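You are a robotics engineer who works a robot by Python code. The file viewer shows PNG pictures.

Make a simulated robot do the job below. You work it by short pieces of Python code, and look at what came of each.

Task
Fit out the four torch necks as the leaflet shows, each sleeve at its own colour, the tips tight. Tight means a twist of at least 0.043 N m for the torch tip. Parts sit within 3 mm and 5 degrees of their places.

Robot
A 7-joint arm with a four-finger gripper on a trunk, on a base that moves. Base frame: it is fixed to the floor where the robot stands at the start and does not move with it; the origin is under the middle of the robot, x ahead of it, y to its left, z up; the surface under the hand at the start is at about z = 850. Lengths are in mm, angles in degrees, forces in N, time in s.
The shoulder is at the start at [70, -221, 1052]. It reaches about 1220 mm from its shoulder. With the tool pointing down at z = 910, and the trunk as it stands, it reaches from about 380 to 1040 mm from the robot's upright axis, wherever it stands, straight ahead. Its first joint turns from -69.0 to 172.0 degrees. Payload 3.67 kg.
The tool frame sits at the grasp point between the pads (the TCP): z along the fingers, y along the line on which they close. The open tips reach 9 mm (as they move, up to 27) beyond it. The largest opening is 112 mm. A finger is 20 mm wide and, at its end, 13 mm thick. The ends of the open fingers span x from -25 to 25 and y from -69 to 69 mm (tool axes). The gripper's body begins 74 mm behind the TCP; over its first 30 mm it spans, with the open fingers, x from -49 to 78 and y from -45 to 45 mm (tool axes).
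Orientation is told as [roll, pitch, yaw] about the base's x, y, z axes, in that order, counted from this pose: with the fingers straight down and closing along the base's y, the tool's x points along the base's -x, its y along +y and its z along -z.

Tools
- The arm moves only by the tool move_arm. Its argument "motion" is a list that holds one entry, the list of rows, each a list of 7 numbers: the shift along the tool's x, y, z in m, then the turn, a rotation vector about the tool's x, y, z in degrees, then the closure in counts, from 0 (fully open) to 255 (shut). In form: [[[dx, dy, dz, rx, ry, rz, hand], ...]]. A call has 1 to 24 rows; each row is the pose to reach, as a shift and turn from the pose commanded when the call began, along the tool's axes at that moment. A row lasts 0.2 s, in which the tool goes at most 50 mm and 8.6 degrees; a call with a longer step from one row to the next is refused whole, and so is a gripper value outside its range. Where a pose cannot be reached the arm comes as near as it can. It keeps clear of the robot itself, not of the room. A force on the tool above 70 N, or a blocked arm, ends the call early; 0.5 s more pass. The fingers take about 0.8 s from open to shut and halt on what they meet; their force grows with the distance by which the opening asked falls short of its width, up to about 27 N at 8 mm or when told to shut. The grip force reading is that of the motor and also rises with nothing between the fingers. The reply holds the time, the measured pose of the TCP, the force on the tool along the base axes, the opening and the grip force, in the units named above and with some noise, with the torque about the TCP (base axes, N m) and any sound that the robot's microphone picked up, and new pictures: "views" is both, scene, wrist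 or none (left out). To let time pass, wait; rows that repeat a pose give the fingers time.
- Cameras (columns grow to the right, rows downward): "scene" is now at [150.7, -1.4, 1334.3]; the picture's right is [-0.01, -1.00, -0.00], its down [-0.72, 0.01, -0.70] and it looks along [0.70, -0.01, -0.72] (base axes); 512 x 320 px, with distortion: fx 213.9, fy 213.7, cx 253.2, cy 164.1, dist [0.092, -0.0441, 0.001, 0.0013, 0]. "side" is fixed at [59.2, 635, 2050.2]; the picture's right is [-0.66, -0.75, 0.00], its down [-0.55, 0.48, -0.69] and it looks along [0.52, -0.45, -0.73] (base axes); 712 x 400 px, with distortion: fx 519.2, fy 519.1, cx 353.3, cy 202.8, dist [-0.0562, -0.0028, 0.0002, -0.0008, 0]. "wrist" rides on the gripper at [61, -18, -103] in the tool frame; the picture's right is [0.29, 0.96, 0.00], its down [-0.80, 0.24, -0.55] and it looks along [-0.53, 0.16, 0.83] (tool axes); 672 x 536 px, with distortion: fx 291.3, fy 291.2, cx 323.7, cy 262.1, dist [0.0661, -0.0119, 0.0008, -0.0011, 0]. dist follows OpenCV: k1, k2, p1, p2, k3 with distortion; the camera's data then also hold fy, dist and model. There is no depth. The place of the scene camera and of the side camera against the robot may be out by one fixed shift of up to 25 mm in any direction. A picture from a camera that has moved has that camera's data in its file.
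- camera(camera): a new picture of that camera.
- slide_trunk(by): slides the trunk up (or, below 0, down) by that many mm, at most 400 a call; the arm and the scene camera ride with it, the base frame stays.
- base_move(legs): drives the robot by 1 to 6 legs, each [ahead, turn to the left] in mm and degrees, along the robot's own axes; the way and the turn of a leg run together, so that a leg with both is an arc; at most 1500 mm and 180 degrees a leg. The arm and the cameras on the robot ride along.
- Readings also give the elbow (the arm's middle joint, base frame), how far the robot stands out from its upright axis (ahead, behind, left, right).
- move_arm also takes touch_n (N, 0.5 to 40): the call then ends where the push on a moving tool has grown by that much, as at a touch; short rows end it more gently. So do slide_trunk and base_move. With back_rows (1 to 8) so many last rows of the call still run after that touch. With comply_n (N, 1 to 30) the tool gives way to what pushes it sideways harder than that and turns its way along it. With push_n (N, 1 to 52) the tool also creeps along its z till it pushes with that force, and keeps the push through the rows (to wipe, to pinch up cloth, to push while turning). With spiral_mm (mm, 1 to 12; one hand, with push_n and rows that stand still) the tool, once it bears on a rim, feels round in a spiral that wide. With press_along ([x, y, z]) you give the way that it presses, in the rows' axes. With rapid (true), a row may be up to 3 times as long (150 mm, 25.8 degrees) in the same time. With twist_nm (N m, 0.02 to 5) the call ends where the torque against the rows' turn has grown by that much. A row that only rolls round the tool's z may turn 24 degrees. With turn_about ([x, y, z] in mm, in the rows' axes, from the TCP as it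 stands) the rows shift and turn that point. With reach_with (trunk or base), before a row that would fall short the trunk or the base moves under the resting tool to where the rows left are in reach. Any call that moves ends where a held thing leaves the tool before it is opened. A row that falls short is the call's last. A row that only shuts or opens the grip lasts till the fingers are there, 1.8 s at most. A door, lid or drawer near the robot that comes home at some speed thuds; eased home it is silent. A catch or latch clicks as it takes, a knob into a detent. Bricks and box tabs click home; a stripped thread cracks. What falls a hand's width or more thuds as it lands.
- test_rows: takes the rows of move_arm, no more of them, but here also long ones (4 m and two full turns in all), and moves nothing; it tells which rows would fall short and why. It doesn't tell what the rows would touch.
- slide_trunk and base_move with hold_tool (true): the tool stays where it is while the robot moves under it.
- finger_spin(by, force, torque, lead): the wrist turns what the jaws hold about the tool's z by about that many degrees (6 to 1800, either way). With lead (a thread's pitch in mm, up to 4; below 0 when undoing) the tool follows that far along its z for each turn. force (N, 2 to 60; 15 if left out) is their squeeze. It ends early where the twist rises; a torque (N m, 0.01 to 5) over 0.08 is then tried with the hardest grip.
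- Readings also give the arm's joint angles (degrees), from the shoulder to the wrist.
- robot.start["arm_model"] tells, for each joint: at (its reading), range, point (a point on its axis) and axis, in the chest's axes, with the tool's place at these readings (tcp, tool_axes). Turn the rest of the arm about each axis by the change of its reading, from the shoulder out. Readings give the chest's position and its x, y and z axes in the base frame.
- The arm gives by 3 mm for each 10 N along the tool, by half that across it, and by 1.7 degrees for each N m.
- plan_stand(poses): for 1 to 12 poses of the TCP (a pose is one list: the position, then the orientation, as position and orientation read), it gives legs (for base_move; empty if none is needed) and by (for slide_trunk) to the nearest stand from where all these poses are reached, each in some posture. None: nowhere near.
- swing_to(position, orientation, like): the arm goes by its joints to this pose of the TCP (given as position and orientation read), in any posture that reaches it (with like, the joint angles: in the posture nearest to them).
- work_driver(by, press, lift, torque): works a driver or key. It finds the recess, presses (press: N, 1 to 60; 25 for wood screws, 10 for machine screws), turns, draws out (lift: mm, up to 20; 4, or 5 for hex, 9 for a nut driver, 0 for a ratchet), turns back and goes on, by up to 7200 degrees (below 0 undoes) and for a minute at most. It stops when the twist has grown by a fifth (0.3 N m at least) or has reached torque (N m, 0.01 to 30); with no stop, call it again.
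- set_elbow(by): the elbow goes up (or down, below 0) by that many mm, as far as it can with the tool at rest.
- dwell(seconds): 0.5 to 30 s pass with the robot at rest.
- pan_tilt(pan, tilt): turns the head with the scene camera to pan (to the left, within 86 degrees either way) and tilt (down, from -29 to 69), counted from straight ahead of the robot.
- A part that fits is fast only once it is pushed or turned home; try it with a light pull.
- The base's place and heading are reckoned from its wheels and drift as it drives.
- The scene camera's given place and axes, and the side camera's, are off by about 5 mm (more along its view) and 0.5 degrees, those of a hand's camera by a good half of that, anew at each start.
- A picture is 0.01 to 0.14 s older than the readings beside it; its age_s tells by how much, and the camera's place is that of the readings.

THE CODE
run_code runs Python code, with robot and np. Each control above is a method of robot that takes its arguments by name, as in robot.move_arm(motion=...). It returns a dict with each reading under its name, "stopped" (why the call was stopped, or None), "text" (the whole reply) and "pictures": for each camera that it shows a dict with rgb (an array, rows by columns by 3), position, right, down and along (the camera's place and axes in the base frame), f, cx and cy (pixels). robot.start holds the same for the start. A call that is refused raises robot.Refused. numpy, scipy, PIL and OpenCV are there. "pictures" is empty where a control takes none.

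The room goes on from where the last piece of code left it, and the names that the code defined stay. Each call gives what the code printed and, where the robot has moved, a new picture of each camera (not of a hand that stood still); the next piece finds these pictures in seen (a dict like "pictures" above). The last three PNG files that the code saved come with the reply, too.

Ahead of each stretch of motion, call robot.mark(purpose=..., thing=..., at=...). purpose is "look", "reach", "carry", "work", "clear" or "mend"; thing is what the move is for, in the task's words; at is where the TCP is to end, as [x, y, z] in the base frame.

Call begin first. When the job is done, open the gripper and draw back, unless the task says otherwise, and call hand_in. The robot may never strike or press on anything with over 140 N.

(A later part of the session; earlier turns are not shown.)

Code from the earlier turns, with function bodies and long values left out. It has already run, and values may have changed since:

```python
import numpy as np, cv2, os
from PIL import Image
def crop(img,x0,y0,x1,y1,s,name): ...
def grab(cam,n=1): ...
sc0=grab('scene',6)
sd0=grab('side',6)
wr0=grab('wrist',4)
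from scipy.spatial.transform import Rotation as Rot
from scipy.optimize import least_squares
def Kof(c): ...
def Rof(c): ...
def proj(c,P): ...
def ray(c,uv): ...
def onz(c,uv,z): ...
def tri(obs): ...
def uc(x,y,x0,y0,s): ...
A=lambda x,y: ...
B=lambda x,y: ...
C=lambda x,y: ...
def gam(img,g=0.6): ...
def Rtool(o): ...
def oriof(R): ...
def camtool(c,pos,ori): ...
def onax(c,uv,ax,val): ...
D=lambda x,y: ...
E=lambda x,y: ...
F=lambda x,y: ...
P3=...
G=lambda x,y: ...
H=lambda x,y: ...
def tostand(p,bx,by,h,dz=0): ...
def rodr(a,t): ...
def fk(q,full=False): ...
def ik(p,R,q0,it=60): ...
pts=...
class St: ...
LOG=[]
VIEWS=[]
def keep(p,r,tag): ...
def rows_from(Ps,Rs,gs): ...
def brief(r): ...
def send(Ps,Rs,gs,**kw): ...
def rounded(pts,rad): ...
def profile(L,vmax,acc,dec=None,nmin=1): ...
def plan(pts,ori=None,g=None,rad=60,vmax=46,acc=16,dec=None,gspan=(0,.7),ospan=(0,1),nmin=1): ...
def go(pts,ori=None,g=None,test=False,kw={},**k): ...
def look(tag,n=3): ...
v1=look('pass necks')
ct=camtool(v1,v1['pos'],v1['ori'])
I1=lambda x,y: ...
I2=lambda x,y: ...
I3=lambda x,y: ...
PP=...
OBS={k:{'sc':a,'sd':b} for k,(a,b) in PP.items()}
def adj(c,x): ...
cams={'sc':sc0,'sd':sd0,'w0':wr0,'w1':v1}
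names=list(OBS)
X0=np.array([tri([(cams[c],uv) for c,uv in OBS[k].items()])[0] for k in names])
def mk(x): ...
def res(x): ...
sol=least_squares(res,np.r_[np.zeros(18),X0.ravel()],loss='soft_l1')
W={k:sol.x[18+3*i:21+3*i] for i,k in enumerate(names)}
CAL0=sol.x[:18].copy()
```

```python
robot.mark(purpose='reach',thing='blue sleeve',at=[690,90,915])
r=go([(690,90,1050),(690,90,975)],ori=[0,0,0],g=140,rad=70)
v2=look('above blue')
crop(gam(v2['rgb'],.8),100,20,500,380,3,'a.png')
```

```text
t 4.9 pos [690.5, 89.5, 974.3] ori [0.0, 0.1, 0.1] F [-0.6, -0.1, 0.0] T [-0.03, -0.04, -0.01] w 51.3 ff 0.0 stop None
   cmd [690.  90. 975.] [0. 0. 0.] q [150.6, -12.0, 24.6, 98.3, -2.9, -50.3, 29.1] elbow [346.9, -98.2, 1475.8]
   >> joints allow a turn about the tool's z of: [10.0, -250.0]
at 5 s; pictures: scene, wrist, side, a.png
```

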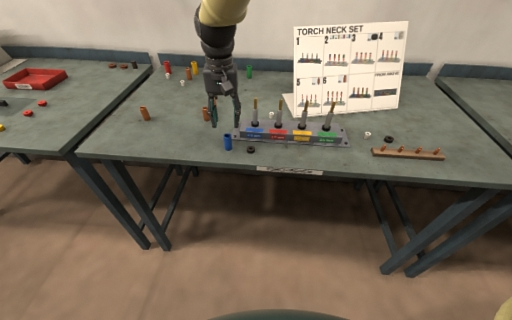

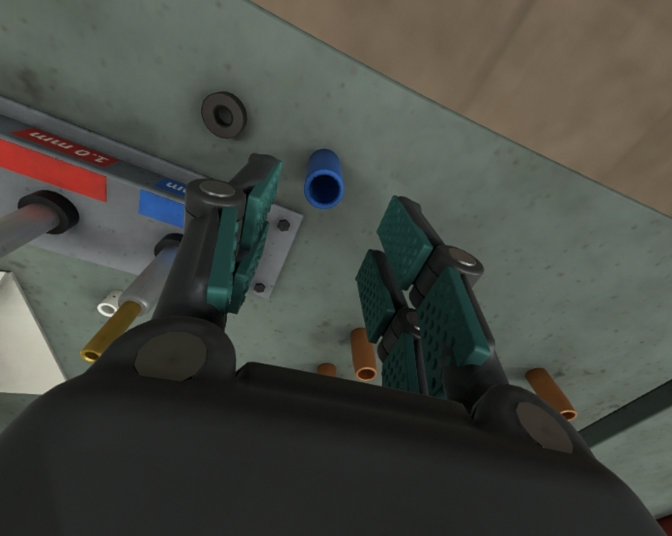

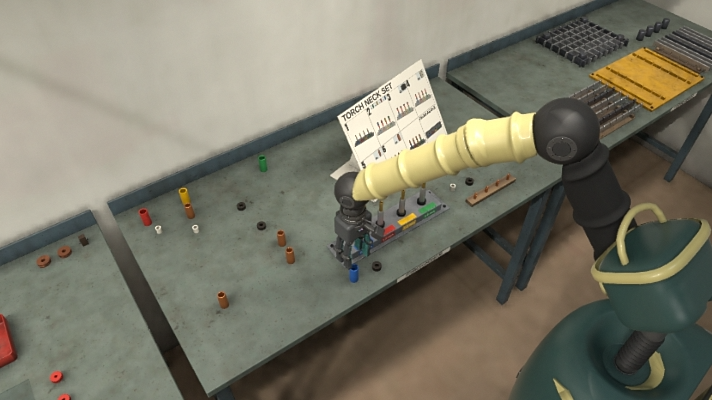

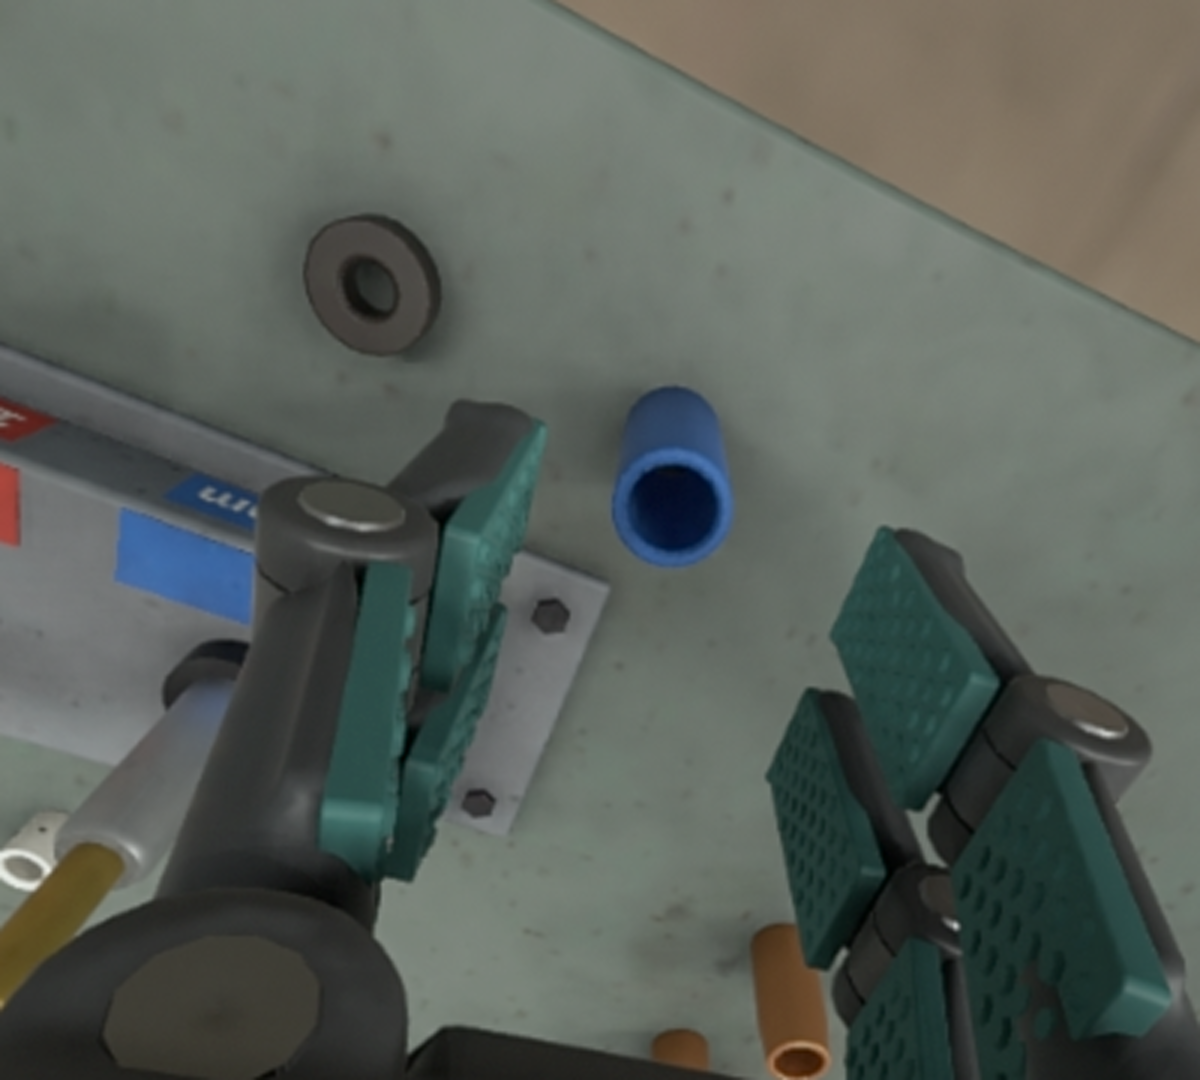

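```python
from scipy.ndimage import map_coordinates, gaussian_filter1d
HE=CAL0[12:18].copy()
def cal(v): return adj(v,HE)
def circ(c,r,n=48,a0=0,a1=360):
    t=np.radians(np.linspace(a0,a1,n,endpoint=False)); return np.array(c)+r*np.c_[np.cos(t),np.sin(t),0*t]
def edge_pts(v,P,Pout,win=2.5,minmag=3,pol=0,chan=None):
    # P: model points, Pout: points displaced outward; returns subpixel edge points in the image
    u=proj(v,P); t=np.gradient(u,axis=0); n=np.c_[t[:,1],-t[:,0]]; n/=np.linalg.norm(n,axis=1)[:,None]+1e-9
    n*=np.sign(((proj(v,Pout)-u)*n).sum(1))[:,None]
    s=np.arange(-win-1,win+1.01,0.1); xy=u[:,None,:]+s[None,:,None]*n[:,None,:]
    img=v['rgb'].astype(np.float32)
    if '_sp' not in v:
        from scipy.ndimage import spline_filter
        v['_sp']=[spline_filter(img[...,k],3,output=np.float32) for k in range(3)]
    pr=np.stack([map_coordinates(v['_sp'][k],[xy[...,1],xy[...,0]],order=3,prefilter=False,mode='nearest') for k in range(3)],-1)
    g=gaussian_filter1d(pr,3,axis=1,order=1)*10
    if chan is not None: m=np.maximum(g@np.array(chan,float),0)
    elif pol: m=np.maximum(pol*g.mean(-1),0)
    else: m=np.linalg.norm(g,axis=-1)/1.73
    m[:,np.abs(s)>win]=0
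    i=m.argmax(1); mag=m.max(1); ok=(mag>minmag)&(np.abs(s[i])<win-0.15)
    e=u+s[i][:,None]*n
    ok&=(e[:,0]>2)&(e[:,0]<img.shape[1]-3)&(e[:,1]>2)&(e[:,1]<img.shape[0]-3)
    return e[ok],mag[ok]
def fitcirc(v,c,r,win=2.5,arc=(0,360),its=3,fixr=False,**k):
    c=np.array(c,float)
    for it in range(its):
        e,m=edge_pts(v,circ(c,r,60,*arc),circ(c,r+.5,60,*arc),win if it==0 else max(1.2,win/2),**k)
        if len(e)<6: return c,r,e,9
        Q=onz(v,e,c[2])[:,:2]
        f=lambda x:np.linalg.norm(Q-x[:2],axis=1)-(r if fixr else x[2])
        s=least_squares(f,[c[0],c[1],r],loss='cauchy',f_scale=0.15); c=np.r_[s.x[:2],c[2]]; r=r if fixr else s.x[2]
    good=np.abs(s.fun)<max(0.3,2.5*np.median(np.abs(s.fun)))
    return c,r,e[good],float(np.median(np.abs(s.fun)))
def show(v,items,name='a.png',pad=22,s=None,g=.8,box=None,pts=None):
    us=[proj(v,P) for P in items]; al=np.concatenate(us) if us else None
    x0,y0,x1,y1=box if box else (int(al[:,0].min()-pad),int(al[:,1].min()-pad),int(al[:,0].max()+pad),int(al[:,1].max()+pad))
    x0=max(x0,0);y0=max(y0,0);x1=min(x1,v['rgb'].shape[1]);y1=min(y1,v['rgb'].shape[0])
    s=s or max(1,int(800/max(x1-x0,y1-y0)))
    im=cv2.resize(gam(v['rgb'],g)[y0:y1,x0:x1],None,fx=s,fy=s,interpolation=cv2.INTER_CUBIC).copy()
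    for u in us:
        for p in u: cv2.circle(im,(int((p[0]-x0+.5)*s),int((p[1]-y0+.5)*s)),1,(255,0,255),-1)
    if pts is not None:
        for p in pts: cv2.circle(im,(int((p[0]-x0+.5)*s),int((p[1]-y0+.5)*s)),1,(0,255,255),-1)
    if name: Image.fromarray(im).save(name)
    return im
c2=cal(v2); c1=cal(v1); c0=cal(wr0)
for nm,cc in (('v2',c2),('v1',c1),('v0',c0)):
    for k,rs in (('blu',(11.5,8.5)),('k3',(13,5.5)),('p1',(4.5,3)),('p2',(4.5,3)),('p3',(4.5,3)),('p4',(4.5,3)),('w3',(7.5,5)),('w4',(7.5,5))):
        if (nm,k) in [('v2',x) for x in('p2','p3','p4','w4')]+[('v1','p1')]+[('v0',x) for x in ('p1','p2','p4','w3')]: continue
        print(nm,k,[(o[0],round(o[1],2),len(o[2]),round(o[3],2)) for o in (fitcirc(cc,W[k],r,win=2 if nm=='v2' else 1.3) for r in rs)])
show(c2,[circ(W['blu'],11.5),circ(W['blu'],8.5),circ(W['blu']-[0,0,53],11.5),circ(W['k3'],13),circ(W['k3'],5.5)],'a.png')
show(c2,[circ(W['p1'],4.5),circ(W['p1'],3),circ(W['p1']-[0,0,36],8),circ(W['p1']-[0,0,94],13)],'b.png')
ct=camtool(c2,v2['pos'],v2['ori'])
for n,p,y in [('RA',(886,528),25.6),('RB',(831,634),25.6),('RC',(808,690),25.6),('RD',(767,775),25.6)]:
    print(n,onax(ct,uc(*p,100,20,3),1,y))
print(onax(ct,uc(546,424,100,20,3),0,25))
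```

```text
v2 blu [(array([690.56,  88.97, 905.38]), np.float64(12.39), 58, 0.06), (array([690.17,  88.96, 905.38]), np.float64(9.22), 45, 0.05)]
v2 k3 [(array([677.64,  15.17, 862.48]), np.float64(13.33), 52, 0.11), (array([677.13,  16.03, 862.48]), np.float64(6.1), 40, 0.07)]
v2 p1 [(array([772.25,  -0.89, 985.44]), np.float64(3.81), 40, 0.13), (array([771.71,   0.08, 985.44]), np.float64(2.67), 60, 0.08)]
v2 w3 [(array([871.3 , -64.94, 870.25]), np.float64(6.5), 35, 0.14), (array([872.27, -66.02, 870.25]), np.float64(5.31), 54, 0.11)]
v1 blu [(array([689.94,  89.73, 905.38]), 11.5, 5, 9), (array([690.04,  89.5 , 905.38]), np.float64(9.26), 60, 0.1)]
v1 k3 [(array([677.17,  16.79, 862.48]), np.float64(13.47), 46, 0.11), (array([676.83,  16.16, 862.48]), np.float64(6.24), 55, 0.03)]
v1 p2 [(array([764.03, -78.85, 985.4 ]), 4.5, 0, 9), (array([764.16, -78.93, 985.4 ]), np.float64(2.91), 60, 0.09)]
v1 p3 [(array([ 748.6 , -158.63,  985.36]), np.float64(10.35), 8, 0.16), (array([ 755.82, -158.05,  985.36]), np.float64(3.1), 51, 0.08)]
v1 p4 [(array([ 746.47, -238.12,  985.43]), np.float64(3.96), 37, 0.2), (array([ 747.14, -237.17,  985.43]), np.float64(2.84), 54, 0.09)]
v1 w3 [(array([872.43, -64.  , 870.25]), np.float64(8.48), 52, 0.13), (array([872.17, -64.07, 870.25]), np.float64(5.11), 60, 0.01)]
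v1 w4 [(array([ 741.83, -379.86,  870.27]), np.float64(8.26), 60, 0.08), (array([ 741.73, -379.58,  870.27]), np.float64(5.3), 60, 0.08)]
v0 blu [(array([690.42,  89.86, 905.38]), np.float64(8.82), 56, 0.2), (array([690.41,  89.82, 905.38]), np.float64(8.84), 51, 0.18)]
v0 k3 [(array([677.91,  17.37, 862.48]), np.float64(13.41), 52, 0.23), (array([677.38,  17.09, 862.48]), np.float64(5.55), 54, 0.14)]
v0 p3 [(array([ 754.71, -157.91,  985.36]), np.float64(3.42), 48, 0.52), (array([ 756.03, -158.49,  985.36]), np.float64(2.31), 56, 0.17)]
v0 w4 [(array([ 740.68, -381.13,  870.27]), np.float64(6.81), 33, 0.21), (array([ 742.11, -379.76,  870.27]), np.float64(5.12), 56, 0.01)]
RA [23.34 25.6  19.95]
RB [ 3.41 25.6  22.71]
RC [-7.09 25.6  21.6 ]
RD [-26.84  25.6   22.82]
[ 25.   -25.58  15.1 ]
at 5 s; pictures: a.png, b.png
```

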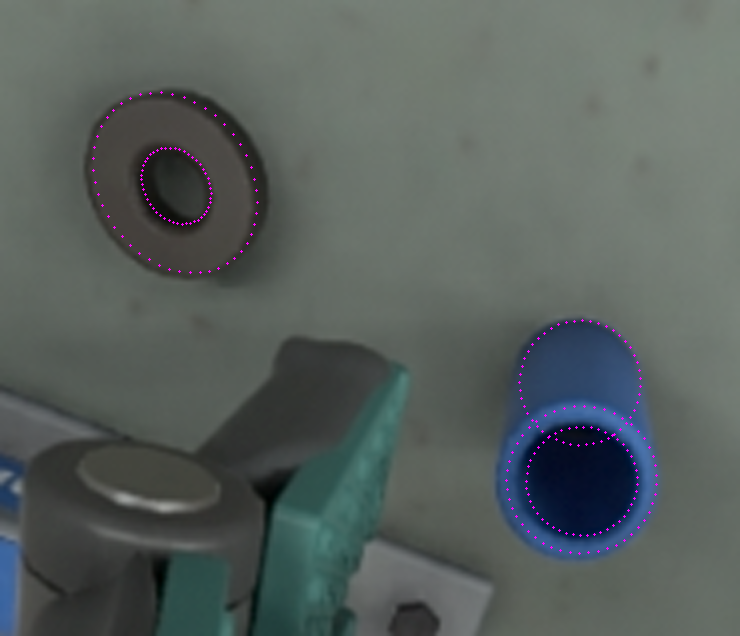

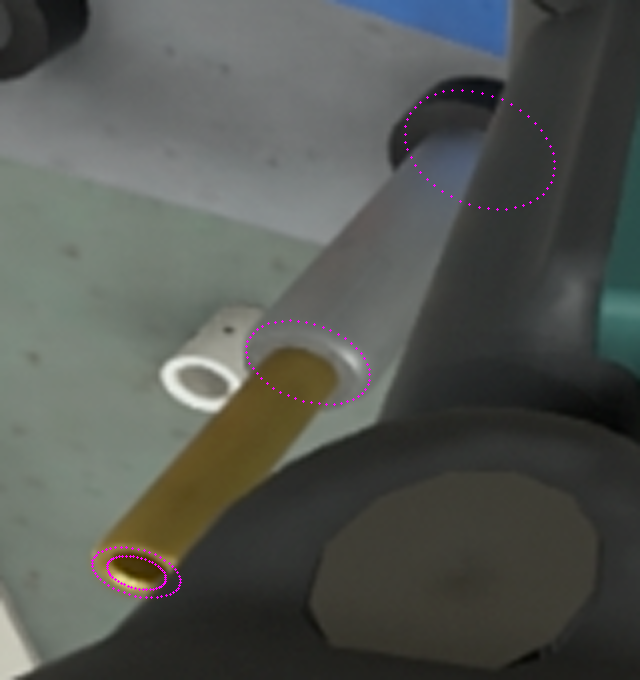

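```python
def cnt(w): return float(np.clip(140+(51.3-w)*(115/51.3),0,255)) if w<=51.3 else float(np.clip((111.8-w)/60.5*140,0,255))
def grasp(P,gclose=255,gpre=None,ori=None,via=[],**k):
    k.setdefault('vmax',30); k.setdefault('acc',14); k.setdefault('dec',8)
    Ps,Rs,gs=plan(via+[P],ori,gpre,**k)
    Ps+=[Ps[-1]]*2; Rs+=[Rs[-1]]*2; gs+=[gs[-1],gclose]
    return send(Ps,Rs,gs)
r=grasp([690.2,89.3,905],255,cnt(40))
v3=look('blue gripped')
crop(gam(v3['rgb'],.8),180,120,480,400,3,'a.png')
```

```text
t 6.8 pos [690.5, 89.2, 906.5] ori [0.0, 0.2, 0.0] F [-0.5, -0.2, 0.0] T [-0.04, -0.01, 0.0] w 23.0 ff 27.1 stop None
   cmd [690.2  89.3 905. ] [0. 0. 0.] q [146.2, -13.9, 23.4, 100.2, -3.1, -43.8, 29.2] elbow [376.2, -82.6, 1448.0]
   >> mean force: [-0.05, 0.04, 0.02]
   >> joints allow a turn about the tool's z of: [0.0, -250.0]
at 7 s; pictures: scene, wrist, side, a.png
```

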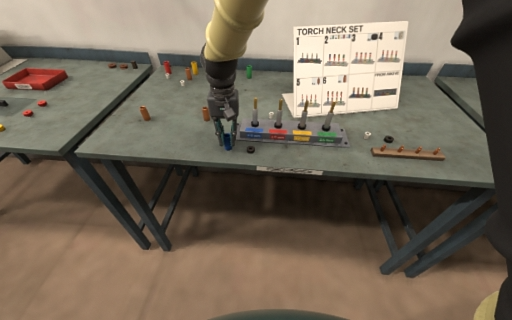

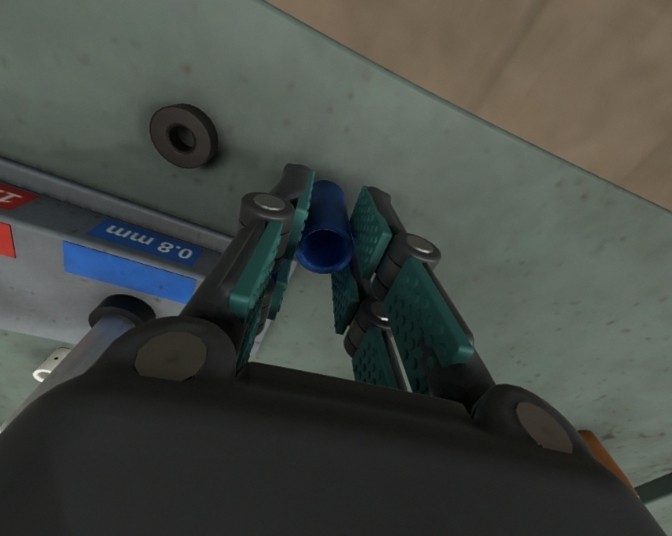

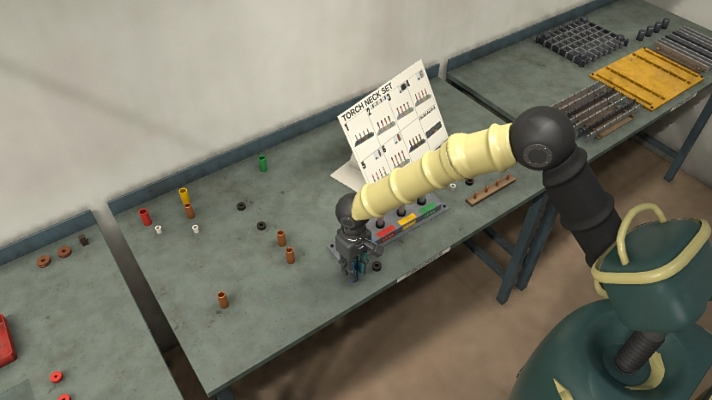

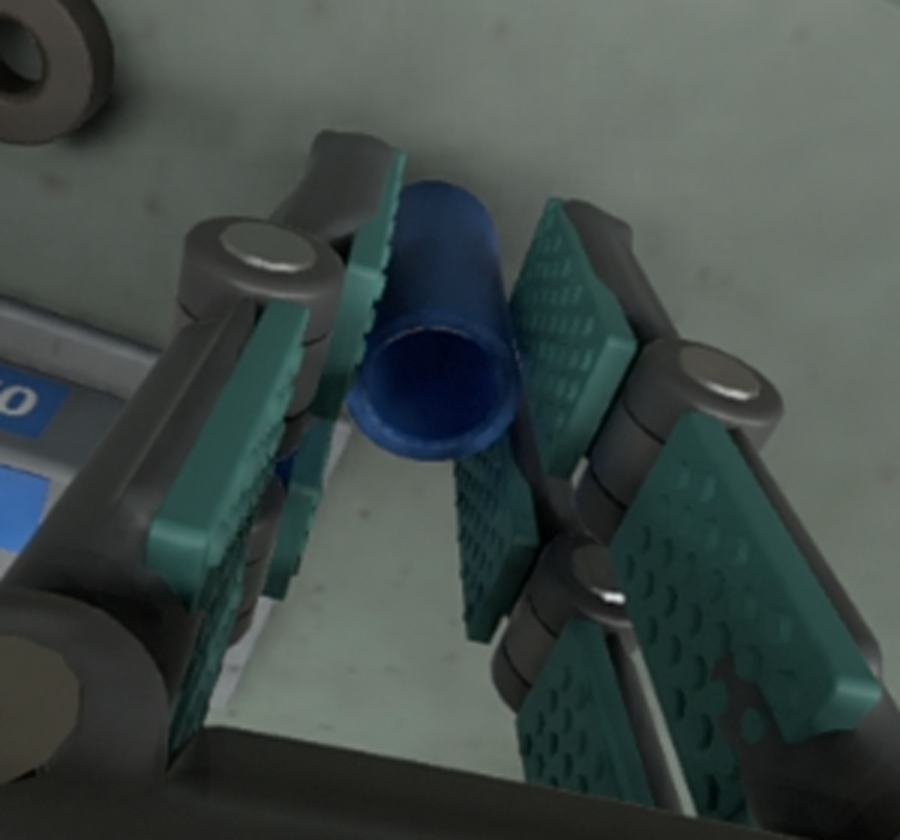

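```python
for v in VIEWS:
    ct=camtool(v,v['pos'],v['ori']); print(v['tag'],ct['position'],np.round(Rot.from_matrix(Rof(ct)).as_euler('xyz',degrees=True),3), v['position'],v['pos'],v['cmdP'])
c3=cal(v3)
for r_ in (12.3,9.2): 
    o=fitcirc(c3,[690.2,89.3,905.4],r_,win=3); print(o[0],o[1],len(o[2]),o[3])
o=fitcirc(c3,[690.2,89.3,852],12.3,win=3,arc=(120,240),fixr=True); print(o[0],o[1],len(o[2]),o[3])
for r_ in (13.4,6.1): 
    o=fitcirc(c3,[677.1,16,862.4],r_,win=3); print(o[0],o[1],len(o[2]),o[3])
show(c3,[circ([690.2,89.3,905.4],12.3),circ([690.2,89.3,905.4],9.2),circ([690.2,89.3,852],12.3),circ([677.1,16,862.4],13.4),circ([677.1,16,852],13.4),circ([677.1,16,862.4],6.1)],'a.png',g=.6,s=5)
```

```text
start [  61.93  -17.19 -103.  ] [ 10.73  32.02 -70.24] [ 513.3 -474.6 1300.3] [ 575.2 -457.3 1197.3] [ 575.2 -457.3 1197.3]
pass necks [  61.01  -18.27 -102.76] [ 10.75  32.05 -70.21] [ 628.5 -168.9 1224.2] [ 689.3 -150.7 1121.3] [ 690. -150. 1120.]
above blue [  60.32  -18.7  -104.69] [ 10.73  32.12 -70.3 ] [ 630.4   70.7 1079.1] [690.5  89.5 974.3] [690.  90. 975.]
blue gripped [  60.96  -18.   -103.49] [ 10.82  32.06 -70.11] [ 629.9   71.2 1010.2] [690.5  89.2 906.5] [690.2  89.3 905. ]
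[690.83  89.88 905.4 ] 12.295980758969502 45 0.10300437121640371
[690.31  89.64 905.4 ] 9.112591237589141 45 0.06494370565035723
[690.69  89.65 852.  ] 12.3 54 0.05487384167801679
[677.27  15.95 862.4 ] 13.335097467677276 52 0.07943749912967402
[676.48  16.67 862.4 ] 5.996761628060418 40 0.09610414851812932
at 7 s; pictures: a.png
```

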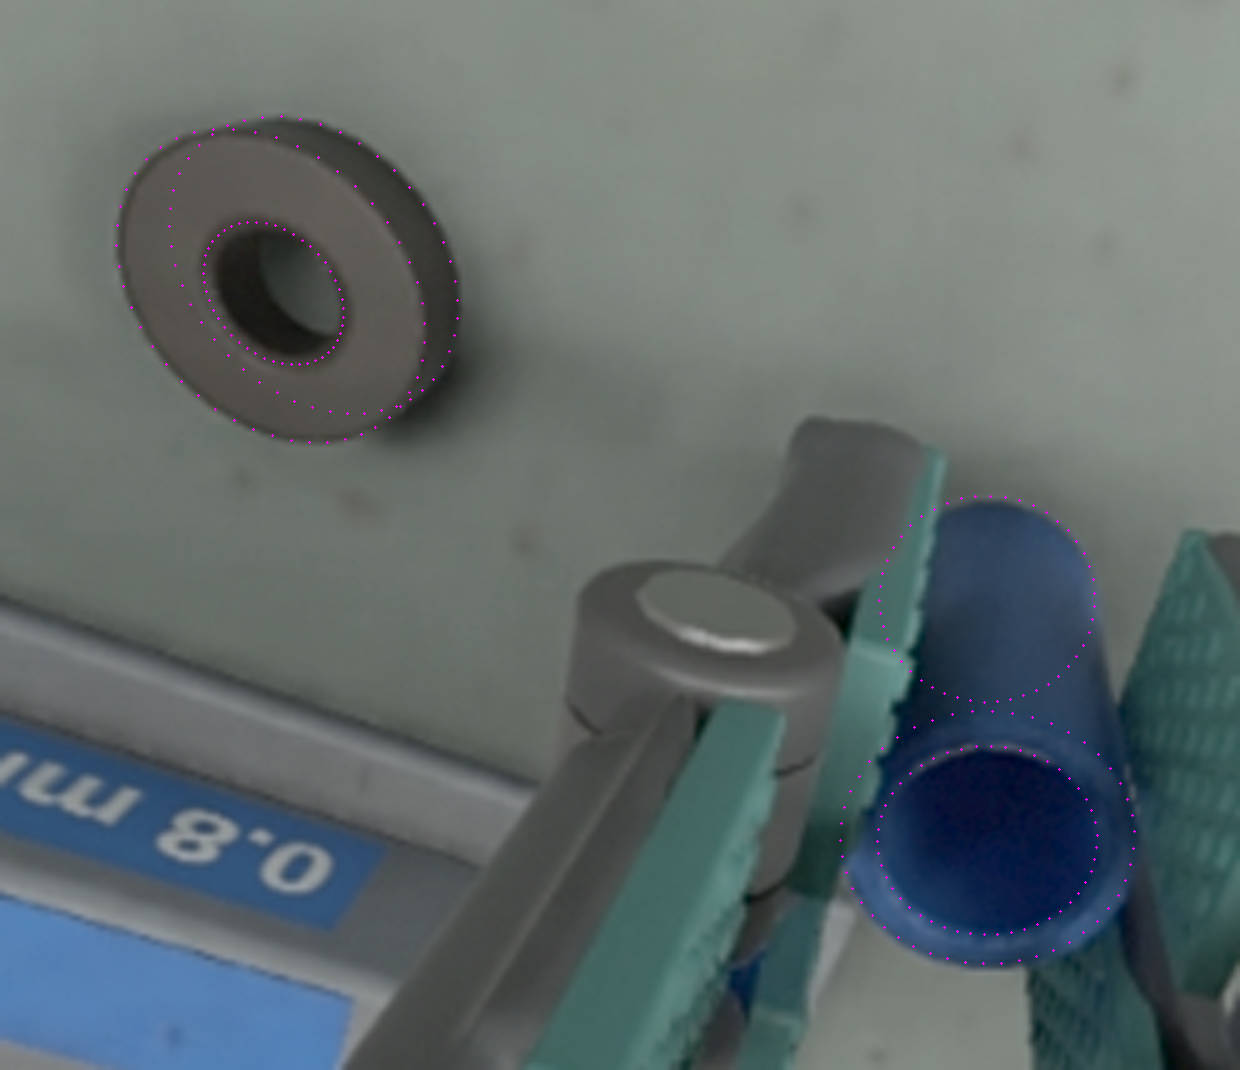

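```python
def he_nominal():
    cs=[camtool(v,v['pos'],v['ori']) for v in VIEWS]
    return np.mean([c['position'] for c in cs],0), Rot.from_matrix([Rof(c) for c in cs]).mean().as_matrix()
T_HE,R_HE=he_nominal(); print(T_HE)
def toolpose(v):
    R=Rof(v).T@R_HE; return v['position']-R@T_HE, R
def intool(v,P):
    p,R=toolpose(v); return (np.array(P)-p)@R
def fromtool(v,Pt):
    p,R=toolpose(v); return np.array(Pt)@R.T+p
for v in VIEWS: p,R=toolpose(v); print(v['tag'],p,oriof(R),p-v['cmdP'])
print(intool(v3,[690.6,89.7,905.4]),intool(v3,[690.69,89.65,852]))
robot.mark(purpose='carry',thing='blue sleeve',at=[773,0,950])
r=go([(690.2,89.3,1075),(772.7,-0.3,1075),(772.7,-0.3,1050)],rad=[70,25],dec=12)
v4=look('blue over neck')
crop(gam(v4['rgb'],.8),220,90,440,320,4,'a.png')
```

```text
[  61.05  -18.04 -103.49]
start [ 574.25 -456.49 1196.76] [-0.02  0.04  0.09] [-0.95  0.81 -0.54]
pass necks [ 689.33 -150.94 1120.57] [-0.11  0.11  0.1 ] [-0.67 -0.94  0.57]
above blue [691.34  88.79 975.55] [0.01 0.06 0.02] [ 1.34 -1.21  0.55]
blue gripped [690.59  89.34 906.51] [0.01 0.19 0.09] [0.39 0.04 1.51]
[-0.02  0.36  1.11] [-0.29  0.3  54.51]
t 9.2 pos [772.1, -0.4, 1050.7] ori [0.0, 0.2, 0.0] F [-0.1, -0.2, 0.2] T [0.03, -0.01, -0.03] w 23.0 ff 27.1 stop None
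   cmd [ 772.7   -0.3 1050. ] [0. 0. 0.] q [148.6, -5.1, 19.4, 88.1, -6.7, -60.9, 22.5] elbow [368.2, -161.1, 1474.0]
   >> joints allow a turn about the tool's z of: [40.0, -230.0]
at 9 s; pictures: scene, wrist, side, a.png
```

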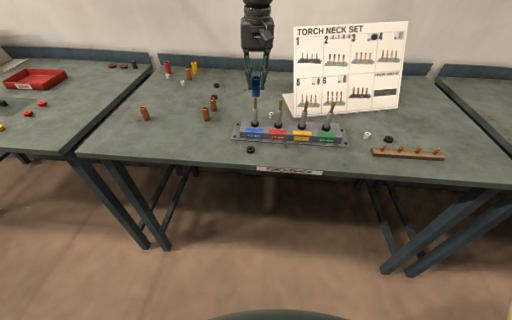

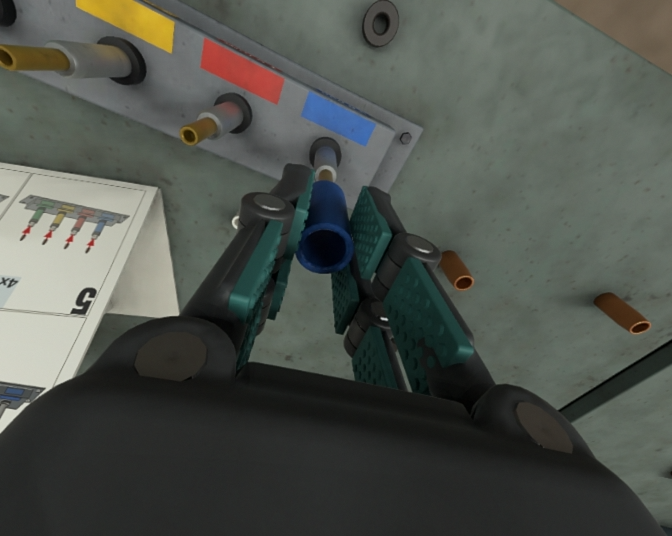

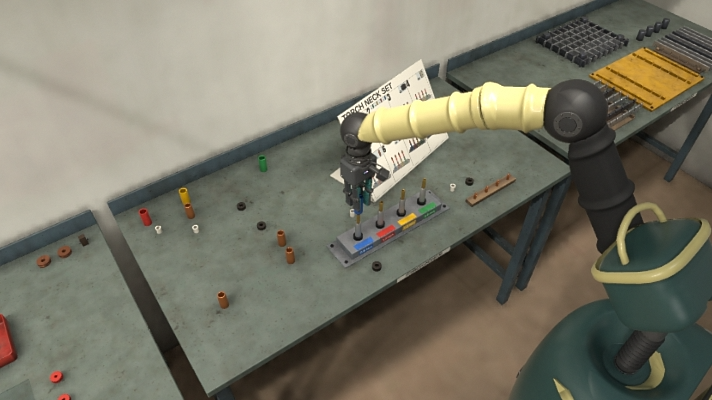

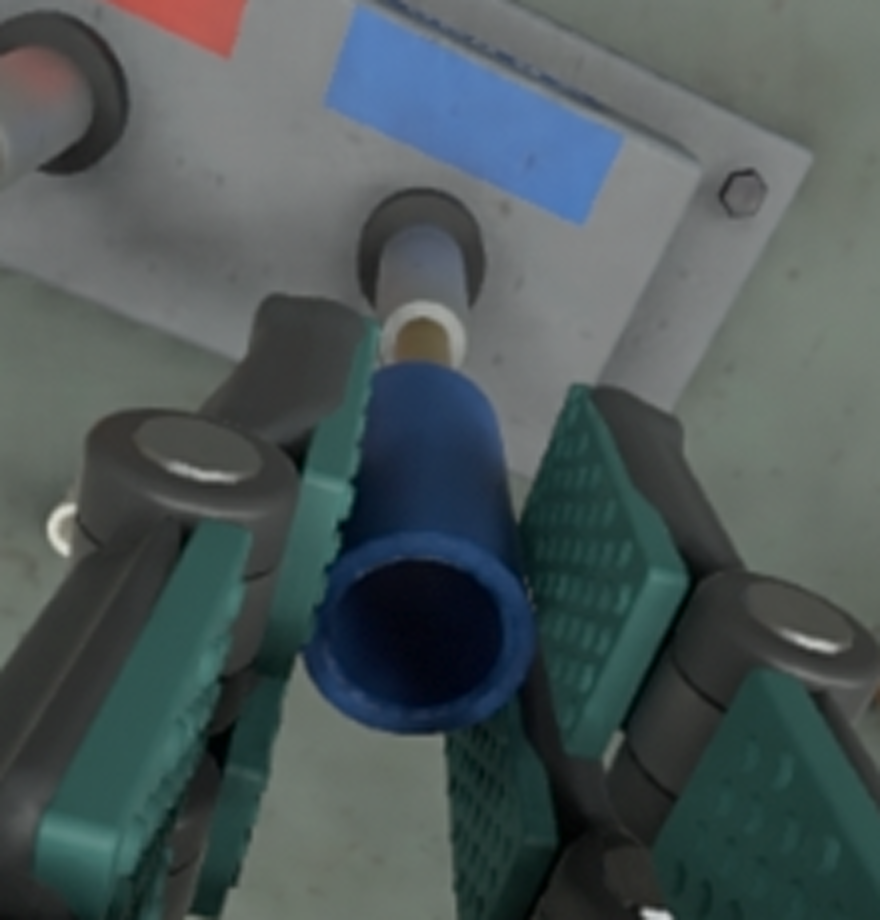

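```python
c4=cal(v4)
def sides(v,xy,r,z0,z1,n=14):
    d=np.array(xy[:2])-v['position'][:2]; D_=np.linalg.norm(d); d/=D_; a=np.arccos(r/D_); out=[]
    for sg in (1,-1):
        nn=np.array([[np.cos(sg*a),-np.sin(sg*a)],[np.sin(sg*a),np.cos(sg*a)]])@(-d)
        z=np.linspace(z0,z1,n); out.append((np.c_[np.tile(np.array(xy[:2])+r*nn,(n,1)),z],np.c_[np.tile(np.array(xy[:2])+(r+.5)*nn,(n,1)),z]))
    return out
def neckmodel(v,xy,zt=985.4,zg=949.4,zc=895.5,rs=4.5,rg=8.3,rc=13.3):
    x,y=xy[:2]
    return [circ([x,y,zt],rs,24),circ([x,y,zt],3,16),circ([x,y,zg],rs,24),circ([x,y,zg],rg,30),circ([x,y,zc],rg,30),circ([x,y,zc],rc,36),circ([x,y,886],rc,36)]+[a for a,b in sides(v,xy,rs,zg,zt)+sides(v,xy,rg,zc,zg)]
show(c4,neckmodel(c4,W['p3'])+neckmodel(c4,W['p2']),'a.png',s=5,pad=6)
show(c4,neckmodel(c4,W['p1']),'b.png',s=9,pad=10)
for k in('p2','p3'):
    o=fitcirc(c4,W[k],3,win=2); print(k,o[0],o[1],len(o[2]),o[3])
p,R=toolpose(v4);print(p,oriof(R))
```

```text
p2 [764.24 -78.85 985.4 ] 3.1495473324428636 30 0.1313941083388639
p3 [ 756.44 -155.72  985.36] 1.6037694647742382 14 0.023781859038620512
[ 773.19    0.18 1050.72] [0.03 0.28 0.17]
at 9 s; pictures: a.png, b.png
```

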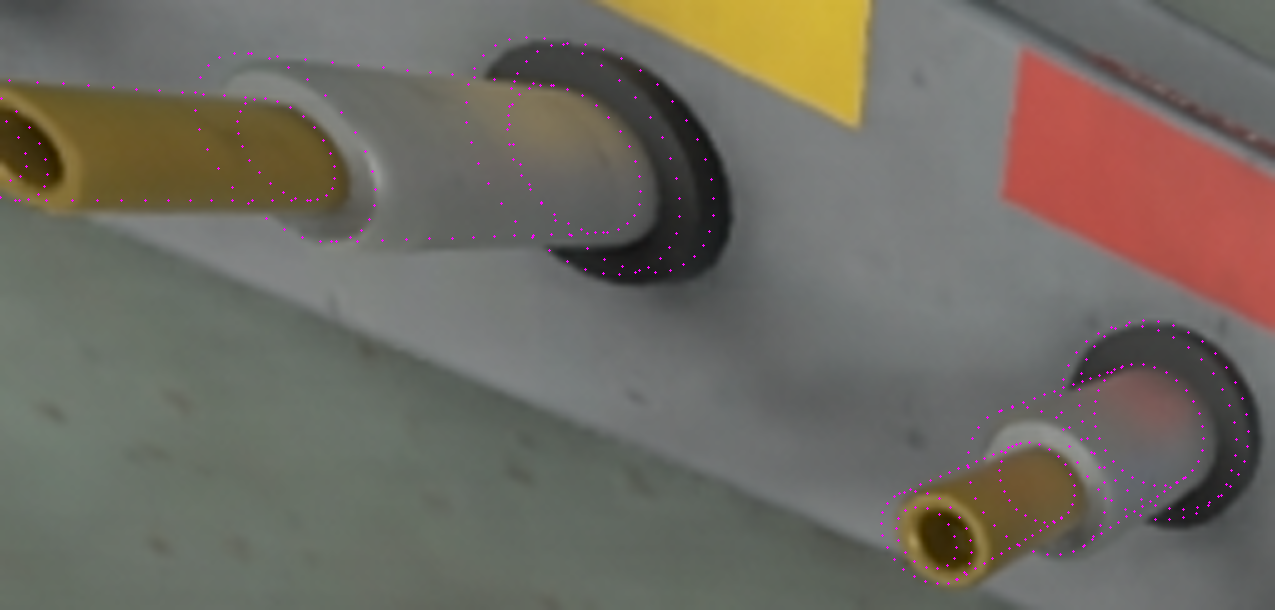

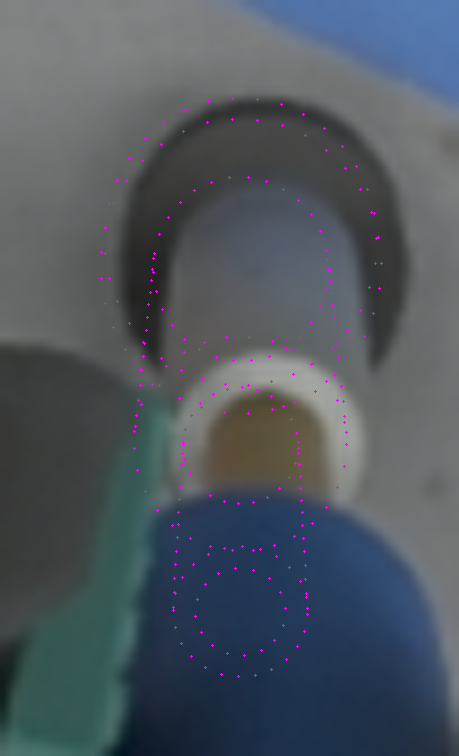

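```python
from scipy.ndimage import gaussian_filter, binary_erosion, binary_opening, maximum_filter
ZT=852.0
def tablemask(v):
    im=cv2.GaussianBlur(v['rgb'],(0,0),1.2).astype(np.float32); r,g,b=im[...,0],im[...,1],im[...,2]
    m=(g>r*1.03)&(g<r*1.25)&(g>b*1.0)&(g<b*1.2)&(g>55)&(g<175)
    m=cv2.morphologyEx(m.astype(np.uint8),cv2.MORPH_CLOSE,np.ones((5,5),np.uint8))>0
    m=binary_opening(m,iterations=4); return binary_erosion(m,iterations=5)
def hp(v):
    if '_hp' not in v:
        g=np.log(v['rgb'].astype(np.float32).mean(2)+5); v['_hp']=gaussian_filter(g,0.6); v['_m']=tablemask(v)
    return v['_hp'],v['_m']
def patch(c,v,xy,half,res):
    g=np.arange(-half,half+1)*res; X,Y=np.meshgrid(g+xy[0],g+xy[1],indexing='ij')
    P=np.c_[X.ravel(),Y.ravel(),np.full(X.size,ZT)]
    if ((P[0]-c['position'])@c['along'])<50: return None
    u=proj(c,P); h,m=hp(v)
    if u.min()<1 or u[:,0].max()>670 or u[:,1].max()>534: return None
    if not m[u[:,1].round().astype(int),u[:,0].round().astype(int)].all(): return None
    return map_coordinates(h,[u[:,1],u[:,0]],order=1).reshape(X.shape)
def blobs(v,n=150):
    h,m=hp(v); d=gaussian_filter(h,4)-gaussian_filter(h,1.2); d[~binary_erosion(m,iterations=6)]=0
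    mx=(d==maximum_filter(d,11))&(d>0.012); ys,xs=np.nonzero(mx); o=np.argsort(-d[ys,xs])[:n]
    return np.c_[xs[o],ys[o]].astype(float)
def mmpp(c,xy):
    P=np.array([[xy[0],xy[1],ZT],[xy[0]+1,xy[1],ZT],[xy[0],xy[1]+1,ZT]]); u=proj(c,P)
    return 1/np.linalg.svd(np.array([u[1]-u[0],u[2]-u[0]]))[1].min()
def match(va,vb,ca,cb,srch=4):
    out=[]
    bl=blobs(va)
    if len(bl)<2: return out
    for uv in bl:
        xy=onz(ca,uv,ZT)[:2]; ma,mb=mmpp(ca,xy),mmpp(cb,xy)
        if max(ma,mb)>2.2 or mb<ma*0.85: continue
        rs=max(ma,mb)*0.5; ns=int(np.ceil(srch/rs))
        a=patch(ca,va,xy,12,rs); b=patch(cb,vb,xy,12+ns,rs)
        if a is None or b is None: continue
        sa=np.sqrt(max(mb**2-ma**2,0))/rs*0.8
        a=gaussian_filter(a,sa+.01,mode='nearest')
        f=lambda z:(z-gaussian_filter(z,7,mode='nearest')).astype(np.float32)
        cc=cv2.matchTemplate(f(b),f(a),cv2.TM_CCOEFF_NORMED); i,j=np.unravel_index(cc.argmax(),cc.shape)
        if cc[i,j]<0.8 or i in(0,2*ns) or j in(0,2*ns): continue
        di=0.5*(cc[i-1,j]-cc[i+1,j])/(cc[i-1,j]-2*cc[i,j]+cc[i+1,j]); dj=0.5*(cc[i,j-1]-cc[i,j+1])/(cc[i,j-1]-2*cc[i,j]+cc[i,j+1])
        xb=xy+rs*np.array([i+di-ns,j+dj-ns]); out.append((uv,proj(cb,[xb[0],xb[1],ZT])[0],max(ma,mb),xb-xy))
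    return out
MT={}
for i,va in enumerate(VIEWS):
    for j,vb in enumerate(VIEWS):
        if i!=j:
            m=match(va,vb,cal(va),cal(vb))
            if len(m)>=3: MT[i,j]=m; d=np.array([x[3] for x in m]); print(i,j,len(m),np.median(d,0),d.std(0))
```

```text
1 0 17 [-0.1  -0.68] [0.29 0.37]
2 1 32 [-0.66  0.97] [0.4  0.84]
2 3 27 [-0.8   0.44] [0.12 0.11]
2 4 32 [-1.7   1.57] [0.62 0.39]
3 1 38 [0.04 0.99] [0.3  0.72]
3 2 66 [ 0.79 -0.44] [0.24 0.22]
3 4 50 [-1.12  1.14] [0.41 0.35]
4 1 28 [ 1.04 -0.43] [0.34 0.94]
4 2 27 [ 1.65 -1.54] [0.69 0.43]
4 3 12 [ 1.34 -1.01] [0.38 0.26]
at 9 s; pictures: none, as the robot has not moved
```

```python
def ray_cam(c,uv):
    u=cv2.undistortPointsIter(np.array(uv,float).reshape(-1,1,2),Kof(c),np.array(c['dist'],float),None,None,(3,100,1e-10)).reshape(-1,2)
    return np.c_[u,np.ones(len(u))]
def pack(MT):
    return {k:(ray_cam(VIEWS[k[0]],[x[0] for x in m]),ray_cam(VIEWS[k[1]],[x[1] for x in m]),np.array([x[2] for x in m])) for k,m in MT.items()}
def hit(c,d,z):
    d=d@Rof(c); return (c['position']+d*((z-c['position'][2])/d[:,2])[:,None])[:,:2]
PK=pack(MT); nv=len(VIEWS)
def resT(x,sp,sr):
    cs=[adj(adj(v,x[:6]),x[7+6*i:13+6*i]) for i,v in enumerate(VIEWS)]; r=[]
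    for (i,j),(a,b,s) in PK.items(): r.append(((hit(cs[i],a,x[6])-hit(cs[j],b,x[6]))/(s[:,None]*0.15)).ravel())
    r.append(x[:6]/np.array([1.8,1.8,1.8,.3,.3,.3])); r.append(x[7:]/np.tile([sp]*3+[sr]*3,nv))
    return np.concatenate(r)
for sp,sr in((0.01,0.002),(0.5,0.002),(0.01,0.1),(0.5,0.1)):
    s=least_squares(resT,np.r_[np.zeros(6),852,np.zeros(6*nv)],args=(sp,sr),loss='soft_l1',x_scale='jac')
    print(sp,sr,s.x[:7],'cost',round(s.cost,1),'med',np.median(np.abs(s.fun[:-6-6*nv]))); print(s.x[7:].reshape(-1,6))
```

```text
0.01 0.002 [ -0.09  -1.45  -2.75  -0.02  -0.04  -0.01 851.94] cost 672.2 med 0.5959290285870615
[[ 0.01  0.   -0.    0.   -0.02 -0.  ]
 [ 0.    0.01  0.    0.    0.   -0.  ]
 [ 0.71 -0.01  0.03 -0.08 -0.02  0.05]
 [-0.01 -0.22 -0.01 -0.03  0.    0.  ]
 [-0.93  0.01 -0.01  0.11  0.09 -0.01]]
0.5 0.002 [ -0.02   0.01  -0.02  -0.12   0.03   0.05 850.38] cost 261.5 med 0.484302348098663
[[ 0.72  0.75 -0.97  0.   -0.    0.  ]
 [ 0.17  0.18  0.23 -0.    0.   -0.  ]
 [ 0.4  -0.82  0.25 -0.   -0.    0.06]
 [-0.66 -0.74 -0.19  0.   -0.   -0.  ]
 [-1.99  0.3   0.21 -0.    0.   -0.  ]]
0.01 0.1 [  1.26  -2.16  -0.38   0.33  -0.32   0.6  849.11] cost 326.6 med 0.6313145948341922
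[[-0.    0.   -0.    0.23  0.26  0.01]
 [ 0.    0.    0.01  0.07  0.04 -0.02]
 [ 0.31  0.01  0.02 -0.33 -0.27  0.05]
 [-0.01 -0.01 -0.01 -0.31 -0.15  0.04]
 [-0.01  0.   -0.01  0.1   0.02 -0.05]]
0.5 0.1 [  0.    -0.01  -0.01  -0.06  -0.01   0.07 850.66] cost 187.2 med 0.44004796446972383
[[ 0.14  0.16 -0.31  0.08 -0.1  -0.  ]
 [ 0.44  0.47  0.43 -0.04  0.01 -0.02]
 [ 0.36 -0.03  0.33 -0.13 -0.04  0.05]
 [-0.4  -0.38 -0.17 -0.02  0.02  0.01]
 [-0.93 -0.17 -0.19  0.09  0.12 -0.02]]
at 9 s; pictures: none, as the robot has not moved
```

```python
def resI(x,sp,sr):
    cs=[adj(adj(v,x[:6]),x[13+6*i:19+6*i]) for i,v in enumerate(VIEWS)]; r=[]
    c=dict(VIEWS[0]); c['f']=c['f']+x[7]; c['fy']=c['fy']+x[7]+x[8]; c['cx']+=x[9]; c['cy']+=x[10]; c['dist']=c['dist']+[x[11],x[12],0,0,0]
    for (i,j),m in MT.items():
        a=ray_cam(c,[q[0] for q in m]); b=ray_cam(c,[q[1] for q in m]); s=PK[i,j][2]
        r.append(((hit(cs[i],a,x[6])-hit(cs[j],b,x[6]))/(s[:,None]*0.15)).ravel())
    r.append(x[:6]/np.array([1.8,1.8,1.8,.3,.3,.3])); r.append(x[7:13]/np.array([3,1,3,3,.02,.02])); r.append(x[13:]/np.tile([sp]*3+[sr]*3,nv))
    return np.concatenate(r)
for sp,sr in((0.003,0.001),(0.5,0.07)):
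    s=least_squares(resI,np.r_[np.zeros(6),852,np.zeros(6+6*nv)],args=(sp,sr),loss='soft_l1',x_scale='jac')
    print(sp,sr,s.x[:7],np.round(s.x[7:13],4),'cost',round(s.cost,1)); print(s.x[13:].reshape(-1,6))
for P_,o_,r_ in LOG:
    ch=np.array(r_['chest axes']).T; p,R=fk(r_['joint angles']); print(r_['chest position'],r_['robot x, y, heading'],ch@p+r_['chest position'],r_['position'],oriof(ch@R),r_['chest axes'])
```

```text
0.003 0.001 [  -0.53   -0.77 -256.46    0.01   -0.26    0.35 1064.31] [ 4.73 -2.85 -3.39 -2.49  0.01 -0.  ] cost 556.7
[[ 0.    0.   -0.    0.   -0.   -0.  ]
 [-0.   -0.   -0.   -0.    0.    0.  ]
 [ 0.   -0.    0.   -0.04 -0.    0.05]
 [ 0.    0.   -0.    0.   -0.   -0.  ]
 [-0.    0.    0.    0.    0.04 -0.  ]]
0.5 0.07 [  0.01  -0.01  -0.     0.02  -0.07   0.12 851.81] [ 1.63 -0.1  -2.83 -0.96  0.   -0.  ] cost 185.5
[[ 0.06  0.2  -0.26  0.05 -0.04  0.  ]
 [ 0.15  0.05  0.61 -0.05  0.   -0.03]
 [ 0.18 -0.04  0.31 -0.1  -0.05  0.05]
 [ 0.01  0.22 -0.25  0.    0.01  0.01]
 [-0.6  -0.64 -0.23  0.09  0.11 -0.02]]
[-0.3, -2.1, 1052.9] [-0.3, 1.3, -0.1] [ 689.16 -151.76 1121.38] [689.3, -150.7, 1121.3] [-0.1   0.08 -0.05] [[1.0, -0.0001, -0.0002], [0.0001, 1.0, 0.0007], [0.0002, -0.0007, 1.0]]
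[-0.4, -1.4, 1052.5] [-0.3, 1.3, -0.1] [690.5   89.45 976.3 ] [690.5, 89.5, 974.3] [ 0.01  0.06 -0.12] [[1.0, 0.0001, -0.0001], [-0.0001, 1.0, 0.0], [0.0001, 0.0, 1.0]]
[-0.3, -1.5, 1052.4] [-0.3, 1.3, -0.1] [689.18  89.21 906.76] [690.5, 89.2, 906.5] [-0.05  0.13 -0.03] [[1.0, 0.0, -0.0002], [0.0, 1.0, 0.0001], [0.0002, -0.0001, 1.0]]
[-0.3, -1.6, 1052.9] [-0.3, 1.3, -0.1] [ 773.06   -1.55 1051.96] [772.1, -0.4, 1050.7] [-0.06  0.11 -0.02] [[1.0, -0.0001, -0.0002], [0.0001, 1.0, 0.0002], [0.0002, -0.0002, 1.0]]
at 9 s; pictures: none, as the robot has not moved
```

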